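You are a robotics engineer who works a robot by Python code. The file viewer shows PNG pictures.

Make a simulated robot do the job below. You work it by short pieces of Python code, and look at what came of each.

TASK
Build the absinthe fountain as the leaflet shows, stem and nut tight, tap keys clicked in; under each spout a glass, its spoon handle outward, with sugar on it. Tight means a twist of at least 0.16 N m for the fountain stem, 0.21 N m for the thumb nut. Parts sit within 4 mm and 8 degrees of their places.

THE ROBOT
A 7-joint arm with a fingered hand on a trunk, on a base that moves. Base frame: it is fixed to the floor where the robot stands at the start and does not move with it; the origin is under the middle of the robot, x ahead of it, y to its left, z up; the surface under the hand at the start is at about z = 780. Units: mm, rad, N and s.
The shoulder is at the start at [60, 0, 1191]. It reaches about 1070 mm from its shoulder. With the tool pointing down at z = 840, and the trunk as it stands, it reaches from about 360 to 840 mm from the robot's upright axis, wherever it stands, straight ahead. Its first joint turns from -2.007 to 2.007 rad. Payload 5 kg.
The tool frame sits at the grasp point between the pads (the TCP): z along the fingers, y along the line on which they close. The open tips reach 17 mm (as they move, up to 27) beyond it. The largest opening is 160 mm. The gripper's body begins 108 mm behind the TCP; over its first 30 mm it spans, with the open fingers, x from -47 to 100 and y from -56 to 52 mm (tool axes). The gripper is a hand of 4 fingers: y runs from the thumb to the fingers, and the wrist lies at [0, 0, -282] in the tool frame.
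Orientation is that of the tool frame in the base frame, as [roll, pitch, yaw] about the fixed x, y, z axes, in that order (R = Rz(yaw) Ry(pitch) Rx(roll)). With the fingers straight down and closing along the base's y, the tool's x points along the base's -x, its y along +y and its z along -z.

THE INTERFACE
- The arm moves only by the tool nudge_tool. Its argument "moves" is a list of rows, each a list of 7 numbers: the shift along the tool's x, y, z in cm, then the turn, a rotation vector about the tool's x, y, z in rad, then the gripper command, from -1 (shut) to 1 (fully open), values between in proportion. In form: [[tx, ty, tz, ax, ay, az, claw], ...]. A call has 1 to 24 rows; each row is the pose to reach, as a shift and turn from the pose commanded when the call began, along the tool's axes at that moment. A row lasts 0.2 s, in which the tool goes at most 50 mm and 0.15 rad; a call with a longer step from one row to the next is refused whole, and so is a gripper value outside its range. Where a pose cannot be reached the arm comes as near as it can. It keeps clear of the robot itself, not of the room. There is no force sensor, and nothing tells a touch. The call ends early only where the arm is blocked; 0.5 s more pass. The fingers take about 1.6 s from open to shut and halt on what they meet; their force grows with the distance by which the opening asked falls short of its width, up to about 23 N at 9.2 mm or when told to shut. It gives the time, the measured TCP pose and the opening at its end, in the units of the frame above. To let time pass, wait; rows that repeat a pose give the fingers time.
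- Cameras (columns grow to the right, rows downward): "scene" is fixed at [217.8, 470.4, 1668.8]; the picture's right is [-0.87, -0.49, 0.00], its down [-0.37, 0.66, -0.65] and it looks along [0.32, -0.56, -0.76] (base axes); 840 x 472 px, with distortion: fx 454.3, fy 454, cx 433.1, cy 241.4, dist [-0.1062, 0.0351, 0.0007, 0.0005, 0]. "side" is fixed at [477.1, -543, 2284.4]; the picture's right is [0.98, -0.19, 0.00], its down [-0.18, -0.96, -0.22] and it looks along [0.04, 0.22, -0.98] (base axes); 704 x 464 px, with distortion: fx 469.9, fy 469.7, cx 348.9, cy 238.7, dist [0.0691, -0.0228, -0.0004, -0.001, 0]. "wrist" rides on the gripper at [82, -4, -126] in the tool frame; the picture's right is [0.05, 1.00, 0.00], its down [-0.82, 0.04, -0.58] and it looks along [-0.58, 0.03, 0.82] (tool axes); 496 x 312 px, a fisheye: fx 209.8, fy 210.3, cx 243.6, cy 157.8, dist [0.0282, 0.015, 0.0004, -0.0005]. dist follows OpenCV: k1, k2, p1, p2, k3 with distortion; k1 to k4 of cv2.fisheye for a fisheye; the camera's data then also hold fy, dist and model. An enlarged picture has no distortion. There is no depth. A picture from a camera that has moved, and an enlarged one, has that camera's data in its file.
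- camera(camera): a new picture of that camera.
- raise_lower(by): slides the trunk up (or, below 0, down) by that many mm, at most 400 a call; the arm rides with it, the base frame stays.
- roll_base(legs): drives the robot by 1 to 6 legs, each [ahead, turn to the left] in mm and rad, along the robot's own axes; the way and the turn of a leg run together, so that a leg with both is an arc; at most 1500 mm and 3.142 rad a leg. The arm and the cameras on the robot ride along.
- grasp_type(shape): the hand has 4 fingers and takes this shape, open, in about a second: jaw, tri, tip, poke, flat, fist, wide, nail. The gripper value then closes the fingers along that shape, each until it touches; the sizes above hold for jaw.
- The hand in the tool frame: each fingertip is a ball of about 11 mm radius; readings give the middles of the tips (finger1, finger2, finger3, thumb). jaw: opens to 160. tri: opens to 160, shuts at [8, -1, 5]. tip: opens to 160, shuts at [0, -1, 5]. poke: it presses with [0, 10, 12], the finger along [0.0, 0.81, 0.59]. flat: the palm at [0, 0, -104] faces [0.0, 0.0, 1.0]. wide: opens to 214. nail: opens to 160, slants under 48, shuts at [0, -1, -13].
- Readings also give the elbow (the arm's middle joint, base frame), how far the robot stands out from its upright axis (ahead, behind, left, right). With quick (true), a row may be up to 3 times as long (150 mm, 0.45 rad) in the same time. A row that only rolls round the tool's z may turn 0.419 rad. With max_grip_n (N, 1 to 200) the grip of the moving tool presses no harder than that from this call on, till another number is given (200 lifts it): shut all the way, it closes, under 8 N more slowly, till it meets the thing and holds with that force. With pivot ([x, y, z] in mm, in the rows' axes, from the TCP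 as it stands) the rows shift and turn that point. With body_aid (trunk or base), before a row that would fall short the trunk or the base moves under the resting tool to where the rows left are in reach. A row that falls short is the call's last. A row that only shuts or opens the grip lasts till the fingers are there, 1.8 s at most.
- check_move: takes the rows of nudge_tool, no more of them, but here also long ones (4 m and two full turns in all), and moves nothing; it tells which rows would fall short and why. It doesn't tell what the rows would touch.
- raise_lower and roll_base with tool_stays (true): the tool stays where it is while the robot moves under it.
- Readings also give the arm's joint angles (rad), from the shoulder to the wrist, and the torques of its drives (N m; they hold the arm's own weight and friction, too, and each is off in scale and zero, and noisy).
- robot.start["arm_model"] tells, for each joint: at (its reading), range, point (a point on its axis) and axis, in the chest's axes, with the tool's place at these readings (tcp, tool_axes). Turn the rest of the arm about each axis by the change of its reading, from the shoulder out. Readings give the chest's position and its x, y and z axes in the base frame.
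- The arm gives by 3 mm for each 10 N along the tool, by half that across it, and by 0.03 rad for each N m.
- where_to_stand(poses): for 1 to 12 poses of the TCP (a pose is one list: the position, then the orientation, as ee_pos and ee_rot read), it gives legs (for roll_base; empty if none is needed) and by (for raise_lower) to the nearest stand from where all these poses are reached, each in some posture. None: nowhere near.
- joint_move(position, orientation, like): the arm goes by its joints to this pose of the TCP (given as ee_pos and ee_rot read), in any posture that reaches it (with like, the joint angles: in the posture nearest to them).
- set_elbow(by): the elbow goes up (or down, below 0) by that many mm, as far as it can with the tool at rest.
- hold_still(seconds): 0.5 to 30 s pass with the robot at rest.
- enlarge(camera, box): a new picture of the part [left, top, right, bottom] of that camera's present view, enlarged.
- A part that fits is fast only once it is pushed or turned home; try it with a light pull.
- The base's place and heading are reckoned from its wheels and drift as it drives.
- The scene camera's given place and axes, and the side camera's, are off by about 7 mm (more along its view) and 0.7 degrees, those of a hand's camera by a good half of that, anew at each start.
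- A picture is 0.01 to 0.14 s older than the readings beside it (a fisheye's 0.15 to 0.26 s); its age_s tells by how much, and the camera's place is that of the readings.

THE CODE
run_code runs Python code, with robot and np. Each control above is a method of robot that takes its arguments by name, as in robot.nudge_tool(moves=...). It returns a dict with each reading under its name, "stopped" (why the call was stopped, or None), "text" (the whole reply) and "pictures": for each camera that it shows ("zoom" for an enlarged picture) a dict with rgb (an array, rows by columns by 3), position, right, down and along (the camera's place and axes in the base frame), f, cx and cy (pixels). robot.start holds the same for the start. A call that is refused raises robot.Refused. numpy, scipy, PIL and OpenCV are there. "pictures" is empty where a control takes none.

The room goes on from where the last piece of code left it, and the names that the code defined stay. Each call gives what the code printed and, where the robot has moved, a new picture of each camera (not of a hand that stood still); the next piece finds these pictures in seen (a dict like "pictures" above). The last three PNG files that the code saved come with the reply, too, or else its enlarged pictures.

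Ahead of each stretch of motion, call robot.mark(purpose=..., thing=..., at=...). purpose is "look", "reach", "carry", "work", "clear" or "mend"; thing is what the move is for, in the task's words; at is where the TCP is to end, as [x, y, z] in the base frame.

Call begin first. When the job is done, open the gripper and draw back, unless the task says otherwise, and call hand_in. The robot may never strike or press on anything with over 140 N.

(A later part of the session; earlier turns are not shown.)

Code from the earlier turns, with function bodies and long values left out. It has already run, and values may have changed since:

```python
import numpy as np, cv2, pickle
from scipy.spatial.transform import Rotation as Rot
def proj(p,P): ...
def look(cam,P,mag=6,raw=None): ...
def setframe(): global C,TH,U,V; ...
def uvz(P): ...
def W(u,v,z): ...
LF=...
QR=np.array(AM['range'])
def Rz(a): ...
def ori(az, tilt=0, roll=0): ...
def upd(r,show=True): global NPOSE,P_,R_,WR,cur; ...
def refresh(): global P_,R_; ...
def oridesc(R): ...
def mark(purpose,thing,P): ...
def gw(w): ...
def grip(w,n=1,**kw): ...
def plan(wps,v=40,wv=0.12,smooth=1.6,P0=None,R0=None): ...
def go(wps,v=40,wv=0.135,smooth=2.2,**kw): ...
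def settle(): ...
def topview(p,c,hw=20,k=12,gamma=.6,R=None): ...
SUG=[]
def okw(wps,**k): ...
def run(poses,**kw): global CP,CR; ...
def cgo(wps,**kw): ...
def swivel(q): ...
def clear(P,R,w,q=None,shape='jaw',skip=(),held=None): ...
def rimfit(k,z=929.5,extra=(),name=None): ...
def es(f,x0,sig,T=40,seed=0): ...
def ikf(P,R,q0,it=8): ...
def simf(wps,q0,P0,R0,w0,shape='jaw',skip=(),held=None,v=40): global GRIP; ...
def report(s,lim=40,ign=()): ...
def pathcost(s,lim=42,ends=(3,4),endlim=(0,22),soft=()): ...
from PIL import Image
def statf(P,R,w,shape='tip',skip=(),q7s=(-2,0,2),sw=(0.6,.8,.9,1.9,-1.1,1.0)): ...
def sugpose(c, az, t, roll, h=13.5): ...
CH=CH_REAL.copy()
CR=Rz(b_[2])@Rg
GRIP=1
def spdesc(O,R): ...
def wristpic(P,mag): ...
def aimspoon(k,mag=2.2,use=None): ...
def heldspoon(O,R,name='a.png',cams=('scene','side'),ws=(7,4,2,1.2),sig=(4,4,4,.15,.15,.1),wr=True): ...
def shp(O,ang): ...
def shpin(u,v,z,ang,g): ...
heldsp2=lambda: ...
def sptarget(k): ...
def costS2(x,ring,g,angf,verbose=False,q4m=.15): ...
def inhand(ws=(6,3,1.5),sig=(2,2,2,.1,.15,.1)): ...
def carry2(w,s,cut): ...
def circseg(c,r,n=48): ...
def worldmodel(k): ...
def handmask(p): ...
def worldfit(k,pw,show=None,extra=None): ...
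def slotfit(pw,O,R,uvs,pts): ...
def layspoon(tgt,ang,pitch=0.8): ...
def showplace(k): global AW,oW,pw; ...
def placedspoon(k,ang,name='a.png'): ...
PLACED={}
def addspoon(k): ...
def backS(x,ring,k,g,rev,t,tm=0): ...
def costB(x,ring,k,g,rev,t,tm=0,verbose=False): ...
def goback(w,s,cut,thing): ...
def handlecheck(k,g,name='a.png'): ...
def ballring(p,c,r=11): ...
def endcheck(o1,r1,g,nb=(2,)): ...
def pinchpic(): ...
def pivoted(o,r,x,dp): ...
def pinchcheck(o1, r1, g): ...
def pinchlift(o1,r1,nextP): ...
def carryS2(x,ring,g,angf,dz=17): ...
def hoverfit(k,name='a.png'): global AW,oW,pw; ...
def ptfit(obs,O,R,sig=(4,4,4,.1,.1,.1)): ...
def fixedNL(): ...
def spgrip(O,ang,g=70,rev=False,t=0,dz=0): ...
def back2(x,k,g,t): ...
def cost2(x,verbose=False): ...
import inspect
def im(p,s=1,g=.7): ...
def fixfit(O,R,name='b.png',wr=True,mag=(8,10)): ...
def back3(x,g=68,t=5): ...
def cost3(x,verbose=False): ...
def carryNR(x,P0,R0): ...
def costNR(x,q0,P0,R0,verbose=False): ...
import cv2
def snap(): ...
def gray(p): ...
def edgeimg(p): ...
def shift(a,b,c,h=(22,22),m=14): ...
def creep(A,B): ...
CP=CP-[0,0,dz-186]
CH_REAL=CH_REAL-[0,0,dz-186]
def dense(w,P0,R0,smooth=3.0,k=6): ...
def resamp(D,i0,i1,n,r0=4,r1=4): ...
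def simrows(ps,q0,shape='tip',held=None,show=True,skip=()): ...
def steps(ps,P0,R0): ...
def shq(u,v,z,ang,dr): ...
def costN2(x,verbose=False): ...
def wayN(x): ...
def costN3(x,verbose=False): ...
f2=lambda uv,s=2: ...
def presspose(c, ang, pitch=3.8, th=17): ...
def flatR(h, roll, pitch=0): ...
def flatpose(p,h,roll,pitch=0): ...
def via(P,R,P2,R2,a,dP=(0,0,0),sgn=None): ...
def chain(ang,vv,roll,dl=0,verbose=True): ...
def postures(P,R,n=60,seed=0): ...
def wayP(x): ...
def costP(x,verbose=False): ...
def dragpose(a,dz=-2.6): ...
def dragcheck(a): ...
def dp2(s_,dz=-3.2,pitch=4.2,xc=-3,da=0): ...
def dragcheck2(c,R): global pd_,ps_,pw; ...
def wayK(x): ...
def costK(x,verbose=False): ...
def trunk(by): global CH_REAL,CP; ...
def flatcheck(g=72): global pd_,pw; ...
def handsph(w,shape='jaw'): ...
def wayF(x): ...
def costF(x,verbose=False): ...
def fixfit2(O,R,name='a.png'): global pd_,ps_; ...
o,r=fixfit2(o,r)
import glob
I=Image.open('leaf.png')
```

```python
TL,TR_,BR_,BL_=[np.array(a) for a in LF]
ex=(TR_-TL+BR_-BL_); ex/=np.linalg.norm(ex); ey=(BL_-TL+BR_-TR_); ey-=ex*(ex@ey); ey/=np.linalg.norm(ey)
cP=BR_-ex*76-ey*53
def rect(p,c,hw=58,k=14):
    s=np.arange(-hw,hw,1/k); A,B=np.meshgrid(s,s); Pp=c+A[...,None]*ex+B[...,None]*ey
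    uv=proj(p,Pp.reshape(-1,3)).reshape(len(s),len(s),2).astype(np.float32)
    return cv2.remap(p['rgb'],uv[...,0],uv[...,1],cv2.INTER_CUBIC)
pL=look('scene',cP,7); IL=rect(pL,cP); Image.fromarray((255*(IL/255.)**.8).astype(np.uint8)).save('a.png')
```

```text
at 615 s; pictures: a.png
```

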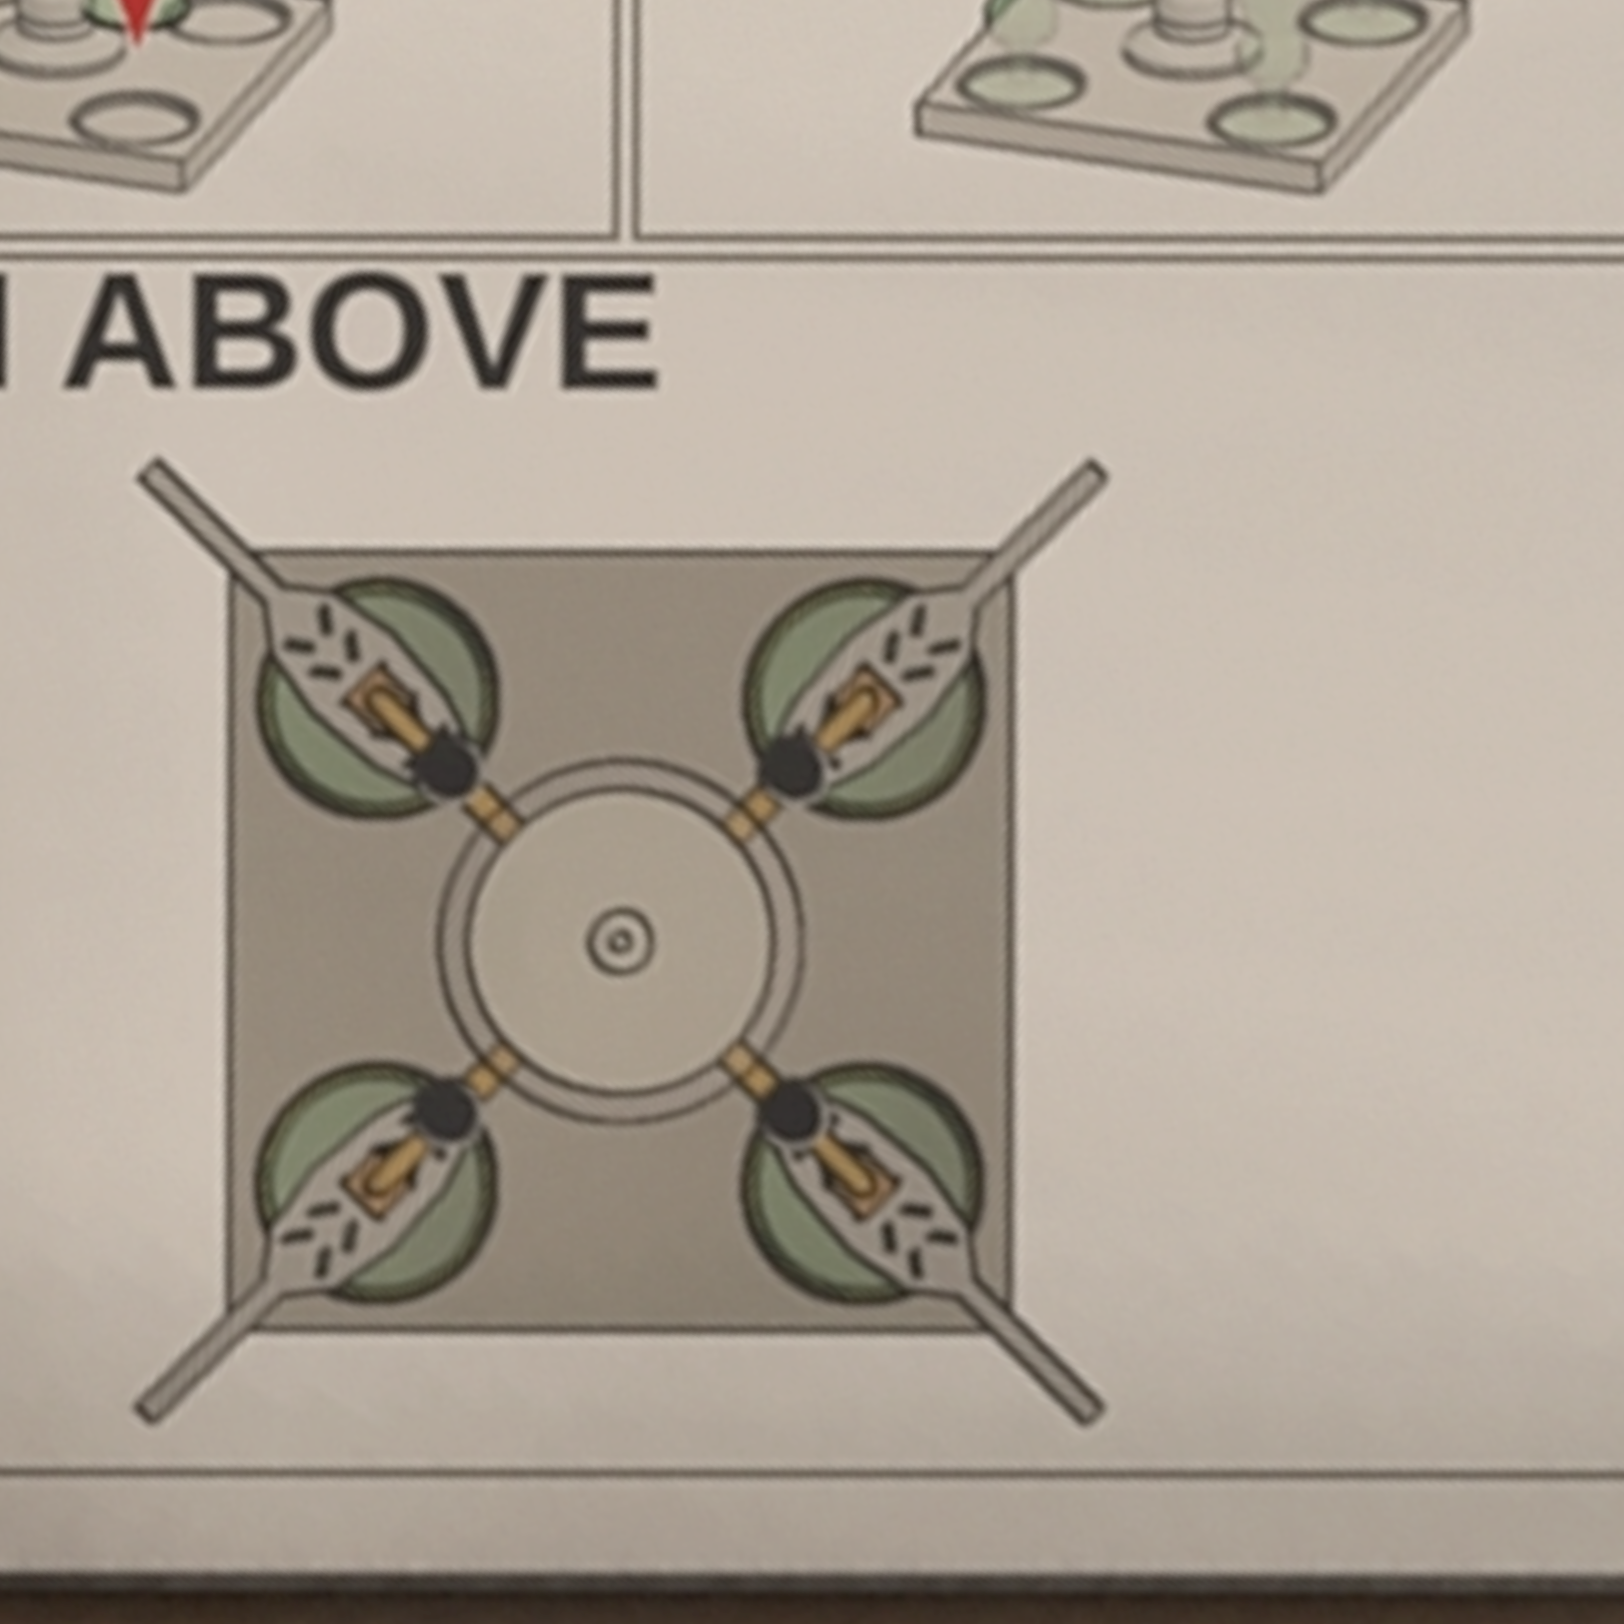

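```python
print(SUG)
pT=look('side',W(0,330,805),5); Image.fromarray(topview(pT,W(0,340,816.6),hw=150,k=5,gamma=.8,R=Rz(TH))).save('a.png')
chz=CH[2]; CH[2]=CH_REAL[2]+89
try:
    for k,az in (('FL',-135),('FR',135),('NL',-45),('NR',45)):
        for t in (18,22,26,30):
            P,R=sugpose(sptarget(k),az,t,0)
            best=None
            for sw in ([.3,.8,.3,1.9,-.5,.5],[-.3,.8,.3,1.9,-.8,1.],[.6,.9,.3,2.2,.3,-.5]):
                for o_ in statf(P,R,26,skip=(k,'spoon'+k),sw=sw):
                    if abs(o_[2])<45 and (best is None or o_[1]>best[1]): best=o_
            print(k,t,best)
finally: CH[2]=chz
```

```text
[(array([713.469,  41.884, 817.133]), np.float64(20.119534352636443)), (array([647.837,  84.226, 816.318]), np.float64(44.98000413040154)), (array([583.303,  59.981, 816.601]), np.float64(3.324774181784062)), (array([601.647, 110.429, 816.608]), np.float64(2.8878004574349774))]
FL 18 (array([-0.1 ,  1.16,  0.65,  1.64, -1.28,  1.2 ,  1.36]), 0.92, 35, [(17, 'palm/tapFL'), (24, 'box/tapFL'), (29, 'f-30/tapFL')])
FL 22 (array([-0.15,  1.19,  0.63,  1.57, -1.29,  1.3 ,  1.3 ]), 0.99, 35, [(25, 'palm/tapFL'), (31, 'box/tapFL'), (32, 'thumb/tapFL')])
FL 26 (array([-0.19,  1.22,  0.61,  1.5 , -1.3 ,  1.4 ,  1.24]), 1.06, 34, [(30, 'palm/tapFL'), (34, 'thumb/tapFL'), (36, 'f-30/tapFL')])
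FL 30 (array([-0.23,  1.26,  0.59,  1.43, -1.31,  1.51,  1.18]), 1.14, 34, [(35, 'palm/tapFL'), (35, 'thumb/tapFL'), (39, 'f-30/tapFL')])
FR 18 (array([-0.64,  1.23, -0.76,  1.64,  0.71,  1.3 ,  1.02]), 0.93, -43, [(18, 'palm/tapFR'), (24, 'box/tapFR'), (29, 'f-30/tapFR')])
FR 22 (array([-0.6 ,  1.26, -0.76,  1.57,  0.64,  1.41,  1.  ]), 1.0, -43, [(26, 'palm/tapFR'), (31, 'box/tapFR'), (32, 'thumb/tapFR')])
FR 26 (array([-0.56,  1.29, -0.75,  1.5 ,  0.58,  1.51,  0.99]), 1.07, -43, [(30, 'palm/tapFR'), (34, 'thumb/tapFR'), (36, 'f-30/tapFR')])
FR 30 (array([-0.51,  1.32, -0.74,  1.42,  0.52,  1.62,  0.97]), 1.15, -43, [(35, 'palm/tapFR'), (35, 'thumb/tapFR'), (39, 'f-30/tapFR')])
NL 18 (array([-1.08,  0.84, -0.25,  2.44,  0.63, -0.26, -0.7 ]), 0.12, -12, [(17, 'palm/tapNL'), (24, 'box/tapNL'), (28, 'thumb/tapNL')])
NL 22 (array([-1.18,  0.87, -0.28,  2.44,  0.76, -0.3 , -0.72]), 0.12, -14, [(25, 'palm/tapNL'), (31, 'box/tapNL'), (31, 'wrist/chest')])
NL 26 (array([-1.27,  0.91, -0.3 ,  2.44,  0.91, -0.35, -0.75]), 0.12, -16, [(25, 'wrist/chest'), (30, 'palm/tapNL'), (33, 'thumb/tapNL')])
NL 30 (array([-1.34,  0.94, -0.31,  2.44,  1.06, -0.39, -0.8 ]), 0.13, -17, [(24, 'wrist/chest'), (35, 'palm/tapNL'), (35, 'thumb/tapNL')])
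NR 18 (array([ 0.38,  0.84,  0.21,  2.44, -0.62, -0.28, -2.18]), 0.13, 10, [(16, 'palm/tapNR'), (24, 'box/tapNR'), (28, 'thumb/tapNR')])
NR 22 (array([ 0.51,  0.87,  0.27,  2.44, -0.65, -0.3 , -2.24]), 0.12, 14, [(25, 'palm/tapNR'), (30, 'box/tapNR'), (31, 'thumb/tapNR')])
NR 26 (array([ 0.64,  0.92,  0.34,  2.44, -0.7 , -0.31, -2.29]), 0.13, 18, [(29, 'palm/tapNR'), (33, 'thumb/tapNR'), (36, 'f-30/tapNR')])
NR 30 (array([ 0.78,  0.97,  0.4 ,  2.43, -0.77, -0.3 , -2.34]), 0.13, 22, [(34, 'palm/tapNR'), (35, 'thumb/tapNR'), (39, 'f-30/tapNR')])
at 615 s; pictures: a.png
```

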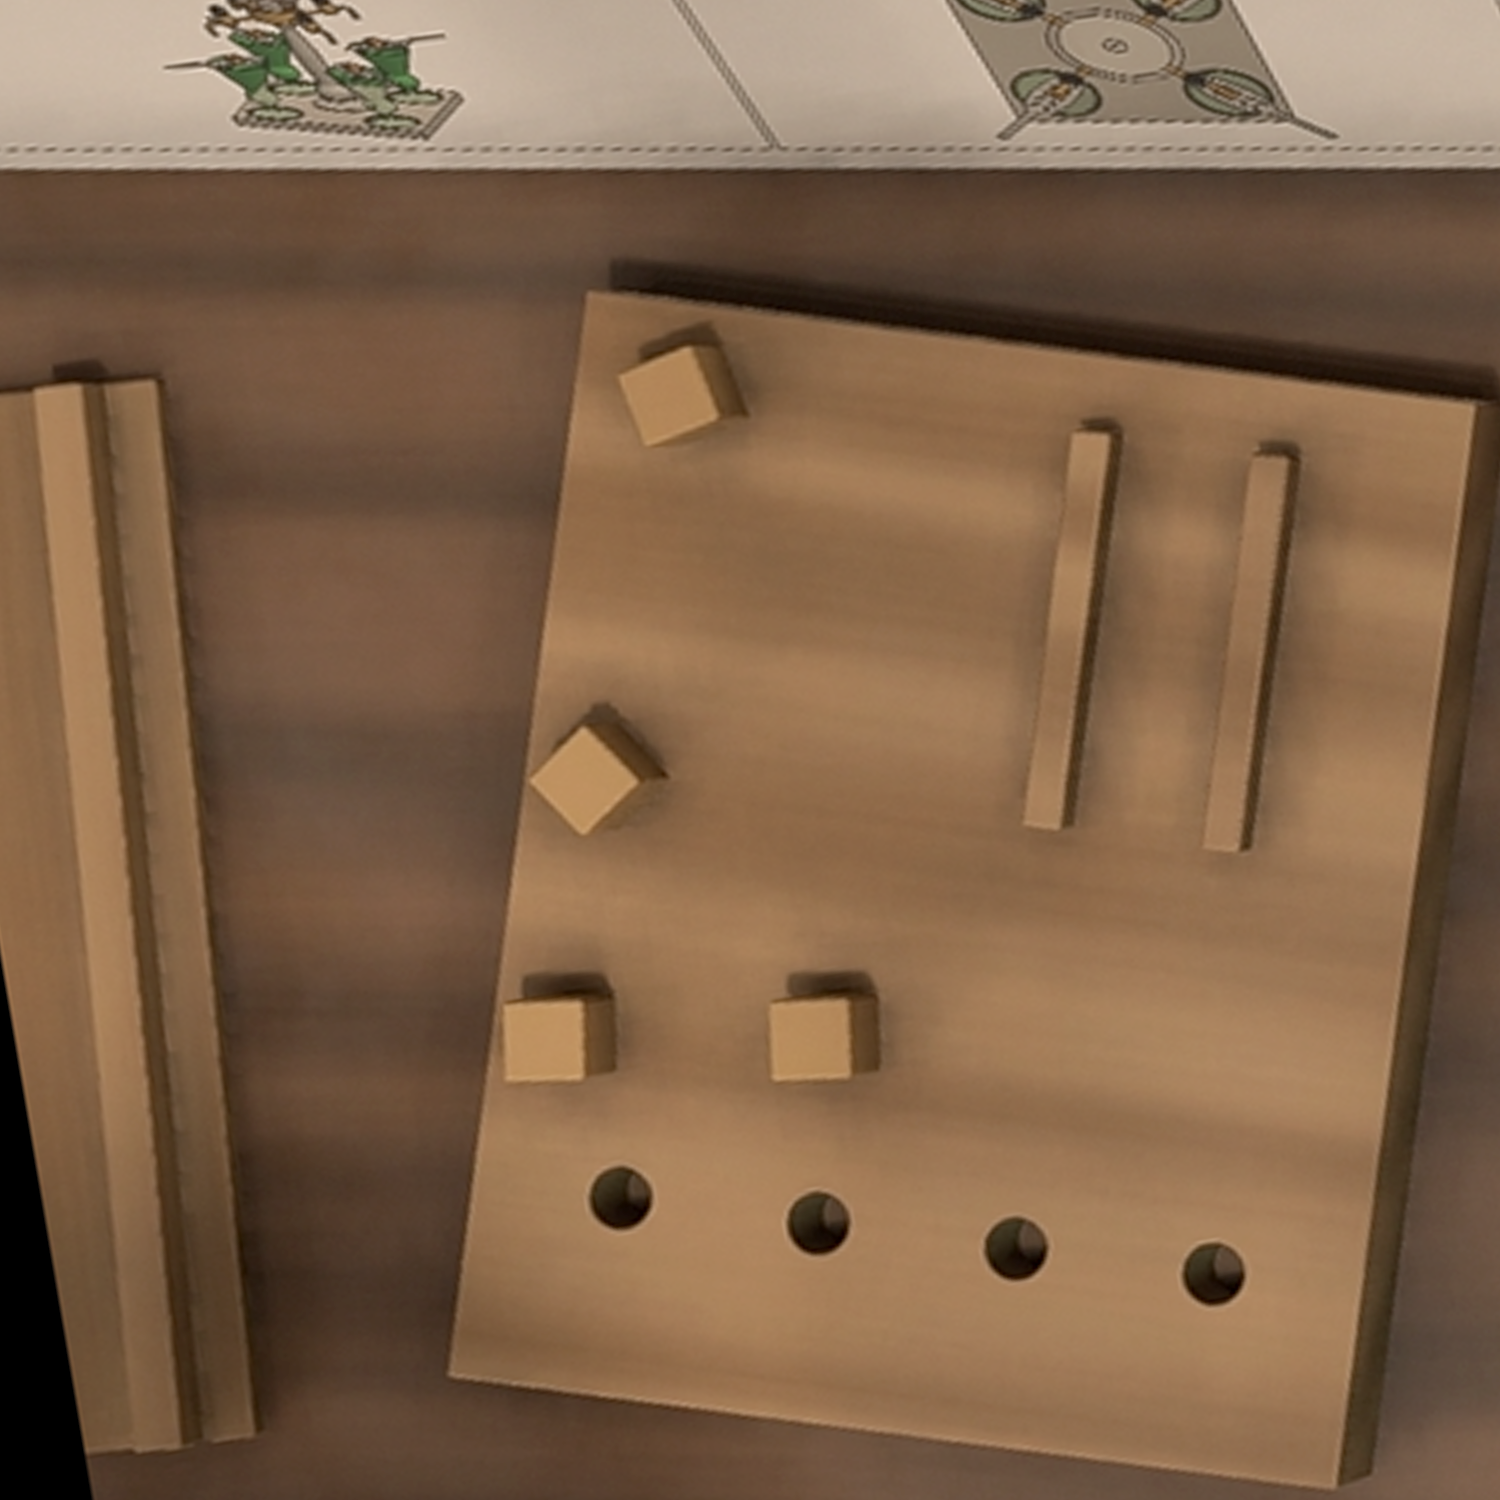

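```python
TT=21
CUB={n:(c*[1,1,0]+[0,0,800.6],a) for n,(c,a) in zip('ABCD',SUG)}
def cubeR(az,t=TT,rx=2.0): return ori(az,t,0)@Rot.from_rotvec([-np.radians(rx),0,0]).as_matrix()
def cubepose(c,az,t=TT,h=14.0,rx=2.0):
    R=cubeR(az,t,rx); return c+[0,0,h]-R@np.array([0,-1,5.]),R
print(oridesc(cubeR(-45)))
def vias(x,k=6,w=30,v=40): return [(W(*x[k*i:k*i+3]),ori(*x[k*i+3:k*i+k]),w,v) for i in range(len(x)//k)]
def plen(P0,w): L=np.array([P0]+[a[0] for a in w]); return np.linalg.norm(np.diff(L,axis=0),axis=1).sum()
SOFTC=[(p,e) for p in ('f0','thumb','f30','f-30','held') for e in ('tray','sugar','table','rack')]
def gcost(w,q0,P0,R0,w0,held=None,ends=(2,4),endlim=(-50,-50),soft=(),lim=38,verbose=False,swt=None):
    s=simf(w,q0,P0,R0,w0,shape='tip',held=held)
    if verbose: report(s,45,ign=soft)
    s2=dict(s); q=s['qs']; mm=np.minimum(q-QR[:,0],QR[:,1]-q); mm[:,3]+=.13; s2['marg']=mm.min(1)
    c=pathcost(s2,lim=lim,ends=ends,endlim=endlim,soft=soft)+.012*plen(P0,w)+50*max(0,.3-q[:,1].min())+50*max(0,q[:,1].max()-1.8)
    if swt is not None: c+=.15*max(0,abs(swivel(s['q'])-swt[0])-swt[1])
    return c,s
def showpath(w,s,P0,R0,st=1):
    ps=plan(w,40,.135,2.2,P0,R0)
    for i in list(range(0,len(ps),st)):
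        m=(s['row']==i); M=s['M'][:,m]; j,k=np.unravel_index(M.argmin(),M.shape)
        print(i,uvz(ps[i][0]).round(0),'min %.0f'%M.min(),s['lab'][m][k],s['names'][j],s['qs'][i+1].round(2))
Pr_=CP-CR[:,2]*62; qr,_,_=ikf(Pr_,CR,cur['joint angles'])
PgB,RgB=cubepose(CUB['B'][0],-45)
chz=CH[2]; CH[2]=CH_REAL[2]+89; P0=Pr_+[0,0,89]
def way1(x): return vias(x)+[(PgB+[0,0,40],RgB,30),(PgB+[0,0,8],RgB,30,12)]
try:
    x0=[-30,-240,1120,45,50,45, 170,-120,1170,20,20,0, 200,60,1170,-10,15,0, 90,260,1050,-35,18,0]
    x=es(lambda x:gcost(way1(x),qr,P0,CR,30,soft=SOFTC,swt=(10,20))[0],x0,[25,25,25,10,8,10]*4,T=58); X1=x.copy()
    c,s=gcost(way1(x),qr,P0,CR,30,soft=SOFTC,verbose=True); showpath(way1(x),s,P0,CR,2)
finally: CH[2]=chz
```

```text
z=[ 0.278 -0.229 -0.933] ydir=45.7 yz=0.033
evals 692 cost 64.5 [ -45. -272. 1161.   12.   34.   38.  236. -176. 1206.  -19.   39.  -12.  194.  112. 1217.  -15.   30.   17.  123.  265. 1014.  -23.   19.   -9.]
rows 42 err 0.4 marg 0.22 q [-1.27  1.28 -0.    1.54 -1.    0.57  0.79] sw -0 dqmax 0.18 [(39, 21, 'cam/stem'), (40, 41, 'f-30/leaflet'), (42, 18, 'f-30/wall')]
0 [-173. -173. 1030.] min 51 thumb spoonNR [ 1.12  1.37 -0.01  1.9  -1.65 -1.86  0.49]
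2 [-149. -192. 1054.] min 65 cam chest [ 1.02  1.15 -0.05  2.04 -1.62 -1.69  0.35]
4 [-122. -213. 1082.] min 75 cam chest [ 0.9   0.91 -0.1   2.17 -1.59 -1.49  0.23]
6 [ -94. -234. 1110.] min 102 cam chest [ 0.76  0.68 -0.14  2.27 -1.57 -1.27  0.15]
8 [ -67. -255. 1138.] min 91 f30 stem [ 0.6   0.48 -0.18  2.33 -1.58 -1.01  0.1 ]
10 [ -30. -266. 1163.] min 82 f30 stem [ 0.42  0.34 -0.18  2.35 -1.62 -0.71  0.07]
12 [  42. -242. 1175.] min 60 f30 stem [ 0.28  0.32 -0.1   2.31 -1.54 -0.48 -0.03]
14 [ 116. -217. 1187.] min 78 f30 stem [ 0.14  0.35 -0.03  2.22 -1.45 -0.25 -0.17]
16 [ 189. -192. 1199.] min 84 f-30 wall [-0.05  0.42 -0.05  2.09 -1.28 -0.07 -0.39]
18 [ 231. -147. 1207.] min 42 f-30 wall [-0.24  0.45 -0.1   2.   -1.19  0.06 -0.44]
20 [ 220.  -69. 1210.] min 42 cam stem [-0.32  0.41 -0.02  2.04 -1.12  0.21 -0.37]
22 [ 209.    9. 1213.] min 43 f-30 wall [-0.42  0.39  0.04  2.03 -1.04  0.34 -0.28]
24 [ 197.   86. 1215.] min 45 f-30 wall [-0.52  0.4   0.09  2.   -0.97  0.46 -0.18]
26 [ 179.  143. 1176.] min 63 f-30 wall [-0.62  0.48  0.1   1.98 -1.    0.49 -0.09]
28 [ 158.  189. 1116.] min 91 f-30 wall [-0.7   0.6   0.1   1.94 -1.05  0.5  -0.05]
30 [ 137.  234. 1055.] min 64 f-30 leaflet [-0.78  0.74  0.12  1.87 -1.07  0.52 -0.05]
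32 [108. 277. 997.] min 56 f-30 leaflet [-0.88  0.87  0.11  1.81 -1.08  0.54  0.05]
34 [ 64. 315. 944.] min 54 f-30 leaflet [-1.06  0.99  0.03  1.77 -1.08  0.53  0.39]
36 [ 20. 353. 891.] min 53 f0 sugar [-1.2   1.12  0.01  1.68 -1.03  0.56  0.65]
38 [ -6. 375. 850.] min 11 thumb sugar [-1.27  1.22  0.    1.59 -1.    0.58  0.77]
40 [ -6. 375. 829.] min -9 thumb sugar [-1.27  1.27 -0.    1.55 -1.    0.57  0.79]
at 615 s; pictures: none, as the robot has not moved
```

```python
chz=CH[2]; CH[2]=CH_REAL[2]+89
try:
    x0=[-30,-260,1080,20,40,40, 195,-150,1110,-15,25,-5, 195,110,1120,-20,22,5, 100,270,990,-30,19,-5]
    x=es(lambda x:gcost(way1(x),qr,P0,CR,30,soft=SOFTC,swt=(10,20))[0],x0,[20,20,20,8,6,8]*4,T=58,seed=2); X1b=x.copy()
    c,s=gcost(way1(x),qr,P0,CR,30,soft=SOFTC,verbose=True); showpath(way1(x),s,P0,CR,2)
finally: CH[2]=chz
```

```text
evals 829 cost 93.4 [  32. -288. 1081.   22.   29.   42.  227. -106. 1163.   -0.   28.  -33.  252.  124. 1128.    1.   25.   -8.  133.  227.  979.  -22.   16.  -17.]
rows 39 err 0.2 marg 0.08 q [-1.86  1.53 -0.78  1.54 -1.97 -0.64  2.93] sw -53 dqmax 0.25 [(39, 20, 'cam/stem'), (40, 38, 'f-30/leaflet'), (43, 14, 'f30/stem'), (44, 28, 'thumb/spoonFL')]
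0 [-172. -174. 1029.] min 50 thumb spoonNR [ 1.12  1.37 -0.01  1.9  -1.65 -1.86  0.49]
2 [-134. -195. 1039.] min 70 thumb spoonNR [ 0.99  1.19 -0.04  1.97 -1.62 -1.68  0.38]
4 [ -91. -219. 1050.] min 112 thumb spoonNR [ 0.84  1.   -0.07  2.04 -1.6  -1.47  0.28]
6 [ -48. -243. 1061.] min 91 f30 stem [ 0.67  0.84 -0.11  2.08 -1.59 -1.24  0.21]
8 [  -5. -267. 1072.] min 88 f30 stem [ 0.48  0.71 -0.16  2.09 -1.62 -0.98  0.18]
10 [  40. -279. 1085.] min 92 f30 stem [ 0.28  0.63 -0.21  2.07 -1.7  -0.72  0.16]
12 [  93. -231. 1107.] min 56 f30 stem [ 0.12  0.57 -0.19  2.07 -1.77 -0.57  0.06]
14 [ 147. -181. 1129.] min 43 f30 stem [-0.06  0.54 -0.2   2.03 -1.9  -0.45  0.04]
16 [ 201. -131. 1151.] min 57 f30 stem [-0.27  0.55 -0.26  1.95 -2.09 -0.38  0.09]
18 [ 232.  -66. 1157.] min 69 thumb wall [-0.49  0.58 -0.35  1.9  -2.19 -0.36  0.28]
20 [ 240.   12. 1145.] min 39 cam stem [-0.72  0.63 -0.45  1.88 -2.2  -0.36  0.59]
22 [ 248.   90. 1133.] min 57 cam stem [-0.93  0.71 -0.56  1.82 -2.19 -0.4   0.92]
24 [ 227.  146. 1097.] min 45 f0 leaflet [-1.09  0.8  -0.62  1.8  -2.17 -0.42  1.17]
26 [ 183.  183. 1042.] min 45 f-30 leaflet [-1.22  0.91 -0.64  1.82 -2.15 -0.42  1.36]
28 [139. 221. 988.] min 44 thumb spoonFL [-1.33  1.02 -0.65  1.8  -2.12 -0.46  1.57]
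30 [ 93. 269. 944.] min 44 f-30 leaflet [-1.51  1.14 -0.68  1.8  -2.05 -0.45  1.9 ]
32 [ 46. 319. 904.] min 47 f-30 leaflet [-1.7   1.29 -0.74  1.74 -2.   -0.51  2.34]
34 [  1. 367. 864.] min 27 thumb sugar [-1.86  1.44 -0.79  1.62 -1.98 -0.64  2.83]
36 [ -6. 375. 838.] min -0 thumb sugar [-1.87  1.5  -0.79  1.57 -1.97 -0.65  2.92]
38 [ -6. 375. 827.] min -11 thumb sugar [-1.86  1.53 -0.78  1.54 -1.97 -0.64  2.93]
at 615 s; pictures: none, as the robot has not moved
```

```python
import inspect
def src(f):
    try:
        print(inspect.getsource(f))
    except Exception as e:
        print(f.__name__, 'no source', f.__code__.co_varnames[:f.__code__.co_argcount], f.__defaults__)
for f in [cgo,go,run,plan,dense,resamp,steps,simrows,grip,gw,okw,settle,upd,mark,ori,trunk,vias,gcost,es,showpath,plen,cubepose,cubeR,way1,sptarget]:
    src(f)
print(CP,uvz(CP),CR,GRIP)
print(X1)
print(PgB,uvz(PgB),RgB)
```

```text
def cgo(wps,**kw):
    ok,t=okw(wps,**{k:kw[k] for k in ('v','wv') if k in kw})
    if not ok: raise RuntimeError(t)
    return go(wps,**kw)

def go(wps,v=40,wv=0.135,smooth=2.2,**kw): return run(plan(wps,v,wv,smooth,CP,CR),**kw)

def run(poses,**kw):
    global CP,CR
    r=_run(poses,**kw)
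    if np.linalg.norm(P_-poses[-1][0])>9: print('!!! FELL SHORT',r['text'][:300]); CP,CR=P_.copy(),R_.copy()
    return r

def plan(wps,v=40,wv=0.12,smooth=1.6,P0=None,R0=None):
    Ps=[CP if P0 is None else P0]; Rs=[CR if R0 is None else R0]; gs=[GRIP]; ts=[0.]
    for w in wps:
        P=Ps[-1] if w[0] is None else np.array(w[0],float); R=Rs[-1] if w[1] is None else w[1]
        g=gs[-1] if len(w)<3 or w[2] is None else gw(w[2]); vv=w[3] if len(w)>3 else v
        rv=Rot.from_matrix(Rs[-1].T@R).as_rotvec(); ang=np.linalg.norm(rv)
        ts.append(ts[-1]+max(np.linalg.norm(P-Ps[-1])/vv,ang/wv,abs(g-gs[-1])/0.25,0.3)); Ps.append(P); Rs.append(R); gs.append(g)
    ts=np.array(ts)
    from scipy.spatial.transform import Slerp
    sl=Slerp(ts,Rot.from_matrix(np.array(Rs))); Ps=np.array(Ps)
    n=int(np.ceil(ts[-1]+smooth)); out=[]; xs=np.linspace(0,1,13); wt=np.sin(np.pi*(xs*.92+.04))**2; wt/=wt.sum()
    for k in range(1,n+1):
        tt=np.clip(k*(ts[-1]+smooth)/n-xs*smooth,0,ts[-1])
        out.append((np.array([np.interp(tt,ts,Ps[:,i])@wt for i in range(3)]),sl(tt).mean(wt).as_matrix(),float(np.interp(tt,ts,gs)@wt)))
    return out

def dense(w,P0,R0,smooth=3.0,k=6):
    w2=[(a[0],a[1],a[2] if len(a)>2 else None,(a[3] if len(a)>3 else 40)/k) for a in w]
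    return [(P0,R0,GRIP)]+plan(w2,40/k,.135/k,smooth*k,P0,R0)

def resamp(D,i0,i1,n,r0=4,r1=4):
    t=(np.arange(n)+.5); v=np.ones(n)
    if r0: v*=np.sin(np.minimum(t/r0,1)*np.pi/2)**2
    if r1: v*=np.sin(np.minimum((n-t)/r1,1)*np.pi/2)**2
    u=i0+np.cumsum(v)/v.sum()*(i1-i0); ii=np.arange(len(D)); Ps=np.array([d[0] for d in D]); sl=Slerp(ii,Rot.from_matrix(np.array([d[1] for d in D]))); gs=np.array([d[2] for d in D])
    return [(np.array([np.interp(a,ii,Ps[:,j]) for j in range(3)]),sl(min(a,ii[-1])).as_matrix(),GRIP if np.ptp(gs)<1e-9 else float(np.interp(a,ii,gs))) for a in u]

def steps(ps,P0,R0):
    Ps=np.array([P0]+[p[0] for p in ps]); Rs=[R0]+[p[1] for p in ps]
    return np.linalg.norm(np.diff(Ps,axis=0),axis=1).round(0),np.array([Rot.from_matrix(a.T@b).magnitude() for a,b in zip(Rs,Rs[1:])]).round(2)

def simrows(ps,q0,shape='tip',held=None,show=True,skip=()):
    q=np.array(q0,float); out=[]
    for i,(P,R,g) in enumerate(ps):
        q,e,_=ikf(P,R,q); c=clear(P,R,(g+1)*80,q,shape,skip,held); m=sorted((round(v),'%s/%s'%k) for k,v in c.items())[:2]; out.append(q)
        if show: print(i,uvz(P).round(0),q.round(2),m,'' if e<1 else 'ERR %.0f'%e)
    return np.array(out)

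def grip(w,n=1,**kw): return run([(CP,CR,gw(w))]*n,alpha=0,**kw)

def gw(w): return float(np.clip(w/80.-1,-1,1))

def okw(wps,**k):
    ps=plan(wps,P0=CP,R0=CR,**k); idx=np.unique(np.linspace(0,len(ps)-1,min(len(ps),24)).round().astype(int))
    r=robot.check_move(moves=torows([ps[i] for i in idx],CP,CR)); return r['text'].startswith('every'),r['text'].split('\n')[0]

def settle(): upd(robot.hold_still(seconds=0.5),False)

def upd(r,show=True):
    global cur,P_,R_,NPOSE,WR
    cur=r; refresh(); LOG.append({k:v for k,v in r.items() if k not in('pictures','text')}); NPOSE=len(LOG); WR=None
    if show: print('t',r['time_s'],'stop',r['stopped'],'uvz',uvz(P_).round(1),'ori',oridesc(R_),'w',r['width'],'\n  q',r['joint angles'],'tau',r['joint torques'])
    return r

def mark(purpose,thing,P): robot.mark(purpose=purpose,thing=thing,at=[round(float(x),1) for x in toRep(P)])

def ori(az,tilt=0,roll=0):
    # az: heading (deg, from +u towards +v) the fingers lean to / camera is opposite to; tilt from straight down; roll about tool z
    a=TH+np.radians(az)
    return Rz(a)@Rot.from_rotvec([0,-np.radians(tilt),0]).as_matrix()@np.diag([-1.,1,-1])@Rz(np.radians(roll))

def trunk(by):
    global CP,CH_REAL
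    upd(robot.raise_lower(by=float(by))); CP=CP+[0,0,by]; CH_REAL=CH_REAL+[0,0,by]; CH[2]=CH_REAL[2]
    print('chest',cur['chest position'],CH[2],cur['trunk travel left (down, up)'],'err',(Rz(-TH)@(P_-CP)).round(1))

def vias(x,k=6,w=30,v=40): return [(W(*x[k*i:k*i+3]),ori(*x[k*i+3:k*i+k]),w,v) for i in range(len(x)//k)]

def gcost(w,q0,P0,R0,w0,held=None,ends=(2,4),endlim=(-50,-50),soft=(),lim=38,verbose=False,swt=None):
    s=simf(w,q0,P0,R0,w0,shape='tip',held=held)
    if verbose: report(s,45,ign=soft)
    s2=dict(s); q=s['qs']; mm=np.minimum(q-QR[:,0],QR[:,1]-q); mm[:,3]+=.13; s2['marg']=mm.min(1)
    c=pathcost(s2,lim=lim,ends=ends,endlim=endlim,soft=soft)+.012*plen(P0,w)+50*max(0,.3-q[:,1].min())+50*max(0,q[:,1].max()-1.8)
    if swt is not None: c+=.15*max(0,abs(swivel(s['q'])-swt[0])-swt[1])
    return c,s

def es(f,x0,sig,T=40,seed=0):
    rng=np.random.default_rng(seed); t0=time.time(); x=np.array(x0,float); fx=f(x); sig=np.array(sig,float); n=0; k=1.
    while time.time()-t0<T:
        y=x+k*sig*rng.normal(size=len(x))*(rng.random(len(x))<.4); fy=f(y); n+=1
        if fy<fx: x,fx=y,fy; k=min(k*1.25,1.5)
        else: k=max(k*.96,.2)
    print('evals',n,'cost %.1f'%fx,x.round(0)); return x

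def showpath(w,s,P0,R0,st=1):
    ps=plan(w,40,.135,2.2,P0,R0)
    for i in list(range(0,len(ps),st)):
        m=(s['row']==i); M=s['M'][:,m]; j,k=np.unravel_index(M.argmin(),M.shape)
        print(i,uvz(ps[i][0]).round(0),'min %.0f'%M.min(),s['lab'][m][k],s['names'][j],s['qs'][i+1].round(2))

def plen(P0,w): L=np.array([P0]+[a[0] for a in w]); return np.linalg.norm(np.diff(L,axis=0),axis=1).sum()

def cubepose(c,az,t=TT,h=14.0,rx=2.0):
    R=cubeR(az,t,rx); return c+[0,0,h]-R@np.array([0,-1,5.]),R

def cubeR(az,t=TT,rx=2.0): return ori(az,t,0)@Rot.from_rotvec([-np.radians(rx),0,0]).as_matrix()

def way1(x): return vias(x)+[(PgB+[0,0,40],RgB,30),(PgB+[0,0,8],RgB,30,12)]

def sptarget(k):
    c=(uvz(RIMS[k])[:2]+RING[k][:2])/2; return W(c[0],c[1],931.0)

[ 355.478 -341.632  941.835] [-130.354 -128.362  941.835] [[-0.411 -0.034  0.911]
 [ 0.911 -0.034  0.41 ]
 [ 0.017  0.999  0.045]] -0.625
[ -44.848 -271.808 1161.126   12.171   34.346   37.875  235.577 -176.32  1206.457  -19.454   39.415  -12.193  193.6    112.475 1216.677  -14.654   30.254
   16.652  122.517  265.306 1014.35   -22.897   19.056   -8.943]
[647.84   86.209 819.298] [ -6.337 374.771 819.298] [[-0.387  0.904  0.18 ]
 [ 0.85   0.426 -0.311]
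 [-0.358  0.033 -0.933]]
at 615 s; pictures: none, as the robot has not moved
```

```python
Pr_=CP-CR[:,2]*62
print(okw([(Pr_,CR,30)]))
print(cur['text'])
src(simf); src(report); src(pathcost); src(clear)
print(SOFTC)
```

```text
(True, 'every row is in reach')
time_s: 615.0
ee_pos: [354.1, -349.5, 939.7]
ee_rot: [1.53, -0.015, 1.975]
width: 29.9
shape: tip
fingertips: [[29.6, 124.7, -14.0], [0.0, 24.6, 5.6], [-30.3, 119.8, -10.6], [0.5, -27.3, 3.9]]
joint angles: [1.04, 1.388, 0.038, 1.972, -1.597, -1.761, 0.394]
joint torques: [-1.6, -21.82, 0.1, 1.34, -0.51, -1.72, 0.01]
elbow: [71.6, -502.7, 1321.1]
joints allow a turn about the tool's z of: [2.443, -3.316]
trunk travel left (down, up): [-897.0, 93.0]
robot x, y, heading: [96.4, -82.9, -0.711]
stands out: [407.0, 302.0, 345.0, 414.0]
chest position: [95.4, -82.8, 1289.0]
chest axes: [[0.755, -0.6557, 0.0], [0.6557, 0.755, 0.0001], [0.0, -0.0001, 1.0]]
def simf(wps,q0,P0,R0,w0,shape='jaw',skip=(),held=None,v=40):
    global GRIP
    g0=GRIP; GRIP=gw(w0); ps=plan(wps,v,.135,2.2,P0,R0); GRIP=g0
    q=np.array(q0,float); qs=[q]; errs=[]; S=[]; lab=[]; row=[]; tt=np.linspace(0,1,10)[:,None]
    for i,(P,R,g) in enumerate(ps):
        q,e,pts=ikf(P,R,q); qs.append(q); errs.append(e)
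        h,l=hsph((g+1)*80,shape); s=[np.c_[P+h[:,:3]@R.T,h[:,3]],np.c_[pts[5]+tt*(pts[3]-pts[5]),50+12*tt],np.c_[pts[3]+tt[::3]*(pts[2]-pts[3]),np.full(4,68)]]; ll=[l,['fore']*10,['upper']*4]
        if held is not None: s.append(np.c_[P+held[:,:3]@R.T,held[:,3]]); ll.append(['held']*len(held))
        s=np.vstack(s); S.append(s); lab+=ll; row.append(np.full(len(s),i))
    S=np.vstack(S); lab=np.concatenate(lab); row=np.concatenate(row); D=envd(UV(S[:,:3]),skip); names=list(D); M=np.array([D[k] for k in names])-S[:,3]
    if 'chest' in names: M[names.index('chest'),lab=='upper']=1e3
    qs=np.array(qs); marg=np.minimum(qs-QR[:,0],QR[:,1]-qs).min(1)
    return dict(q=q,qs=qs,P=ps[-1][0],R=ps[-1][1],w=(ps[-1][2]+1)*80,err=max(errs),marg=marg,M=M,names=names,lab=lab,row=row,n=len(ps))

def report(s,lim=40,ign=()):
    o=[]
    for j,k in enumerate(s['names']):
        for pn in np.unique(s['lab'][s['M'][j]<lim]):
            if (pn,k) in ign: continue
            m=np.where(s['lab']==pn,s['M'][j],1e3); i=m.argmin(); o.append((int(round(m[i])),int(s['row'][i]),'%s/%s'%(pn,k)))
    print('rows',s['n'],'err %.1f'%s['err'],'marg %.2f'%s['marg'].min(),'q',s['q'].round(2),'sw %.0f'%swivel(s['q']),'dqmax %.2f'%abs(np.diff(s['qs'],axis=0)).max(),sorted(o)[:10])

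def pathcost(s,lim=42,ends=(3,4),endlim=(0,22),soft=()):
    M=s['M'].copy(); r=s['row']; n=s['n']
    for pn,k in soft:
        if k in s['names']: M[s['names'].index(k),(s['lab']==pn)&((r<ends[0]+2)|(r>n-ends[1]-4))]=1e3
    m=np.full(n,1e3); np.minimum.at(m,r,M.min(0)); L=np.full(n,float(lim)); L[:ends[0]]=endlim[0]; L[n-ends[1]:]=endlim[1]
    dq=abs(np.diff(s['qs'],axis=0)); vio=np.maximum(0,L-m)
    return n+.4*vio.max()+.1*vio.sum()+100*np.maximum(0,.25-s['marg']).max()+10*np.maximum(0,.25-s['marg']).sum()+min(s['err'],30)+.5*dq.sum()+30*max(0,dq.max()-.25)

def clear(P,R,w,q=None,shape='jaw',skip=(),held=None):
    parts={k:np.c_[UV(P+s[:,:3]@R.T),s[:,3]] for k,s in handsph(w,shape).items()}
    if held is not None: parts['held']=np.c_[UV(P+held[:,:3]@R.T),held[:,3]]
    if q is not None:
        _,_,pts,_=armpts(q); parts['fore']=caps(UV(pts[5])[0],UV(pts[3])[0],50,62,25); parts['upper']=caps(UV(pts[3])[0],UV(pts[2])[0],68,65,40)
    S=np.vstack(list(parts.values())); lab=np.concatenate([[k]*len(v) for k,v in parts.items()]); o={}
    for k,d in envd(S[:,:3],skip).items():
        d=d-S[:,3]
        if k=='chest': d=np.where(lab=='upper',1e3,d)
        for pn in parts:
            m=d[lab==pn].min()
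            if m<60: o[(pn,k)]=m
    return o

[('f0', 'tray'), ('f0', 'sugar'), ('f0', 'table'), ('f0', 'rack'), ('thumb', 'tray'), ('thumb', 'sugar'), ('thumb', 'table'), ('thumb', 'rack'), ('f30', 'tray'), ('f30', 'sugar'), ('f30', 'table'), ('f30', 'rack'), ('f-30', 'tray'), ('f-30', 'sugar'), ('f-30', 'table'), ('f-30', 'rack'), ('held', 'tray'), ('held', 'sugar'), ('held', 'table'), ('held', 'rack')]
at 615 s; pictures: scene, wrist, side
```

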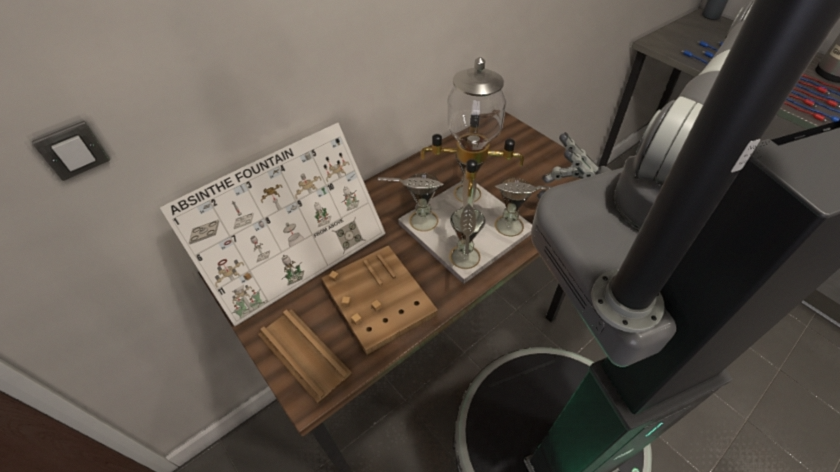

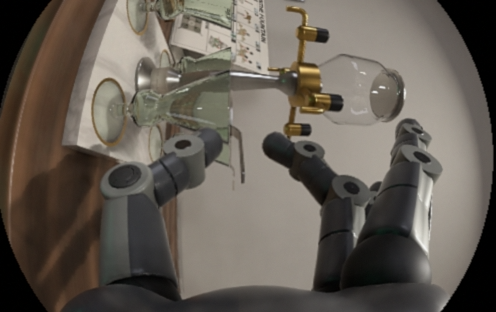

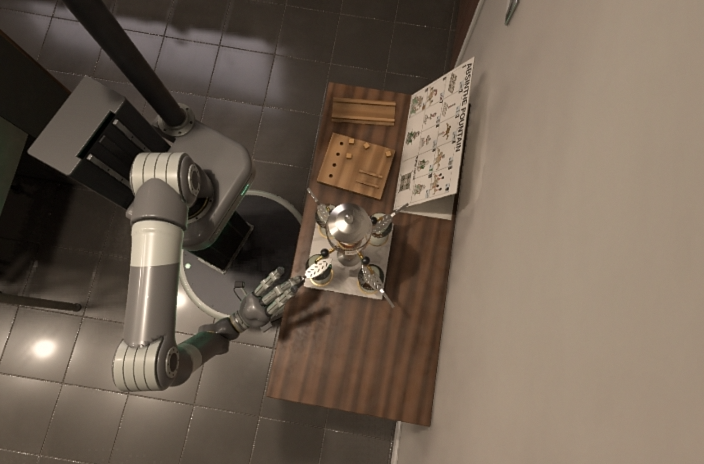

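```python
mark('clear','spoon',Pr_)
cgo([(Pr_,CR,30)],v=25)
print(uvz(CP))
```

```text
t 616.5 stop None uvz [-173.3 -174.1  938.8] ori z=[0.706 0.707 0.048] ydir=-116.4 yz=0.999 w 30.6 
  q [1.124, 1.389, -0.007, 1.876, -1.655, -1.876, 0.515] tau [-2.54, -22.11, -0.76, -0.29, -0.31, -1.71, -0.09]
  cmd [-174.4 -172.   939.1] err [ 1.  -2.2 -0.3] [ 0.001 -0.003  0.006] rows 5 tips [0.0, 24.6, 5.6] [0.1, -27.5, 4.4]
[-174.098 -172.49   938.994]
at 617 s; pictures: scene, wrist, side
```

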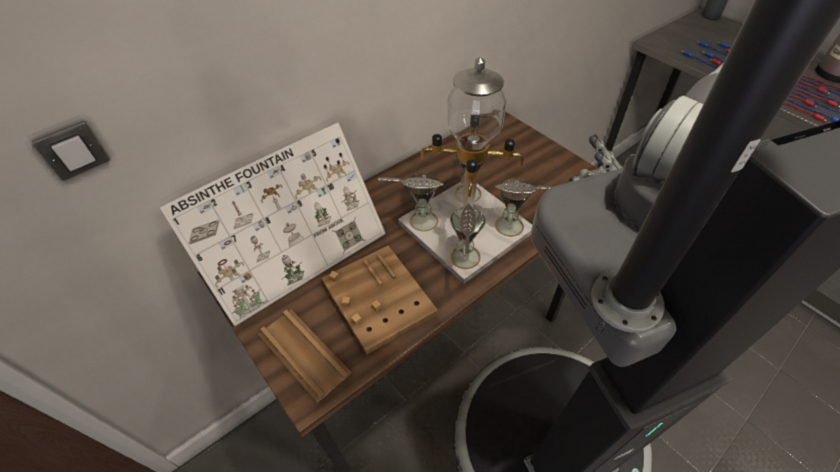

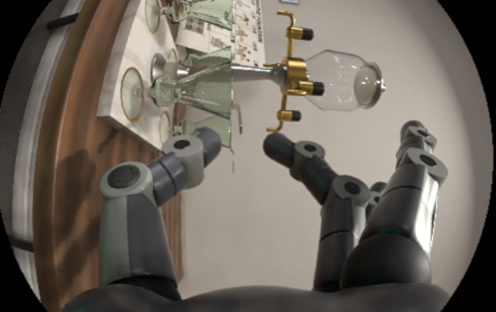

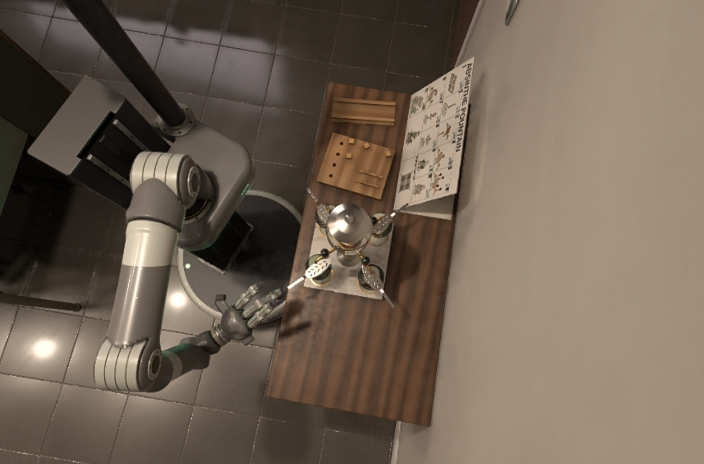

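```python
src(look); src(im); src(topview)
p=look('side',W(-150,-150,938),8)
im(p,1).save('a.png') if hasattr(im(p,1),'save') else None
print(type(p))
```

```text
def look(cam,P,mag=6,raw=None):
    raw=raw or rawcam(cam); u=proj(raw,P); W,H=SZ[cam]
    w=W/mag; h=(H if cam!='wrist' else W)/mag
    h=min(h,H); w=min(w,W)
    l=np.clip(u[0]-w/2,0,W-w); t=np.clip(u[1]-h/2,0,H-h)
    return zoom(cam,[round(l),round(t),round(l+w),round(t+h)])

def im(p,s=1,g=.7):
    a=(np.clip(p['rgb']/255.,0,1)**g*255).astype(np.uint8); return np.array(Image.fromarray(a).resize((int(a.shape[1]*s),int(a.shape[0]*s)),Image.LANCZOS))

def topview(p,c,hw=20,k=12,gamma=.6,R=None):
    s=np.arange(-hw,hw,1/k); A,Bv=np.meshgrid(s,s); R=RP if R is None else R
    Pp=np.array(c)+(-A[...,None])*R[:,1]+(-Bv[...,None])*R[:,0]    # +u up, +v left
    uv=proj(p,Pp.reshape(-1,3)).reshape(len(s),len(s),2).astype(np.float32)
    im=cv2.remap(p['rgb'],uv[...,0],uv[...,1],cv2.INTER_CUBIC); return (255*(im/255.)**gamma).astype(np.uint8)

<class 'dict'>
at 617 s; pictures: 1733_zoom.png
```

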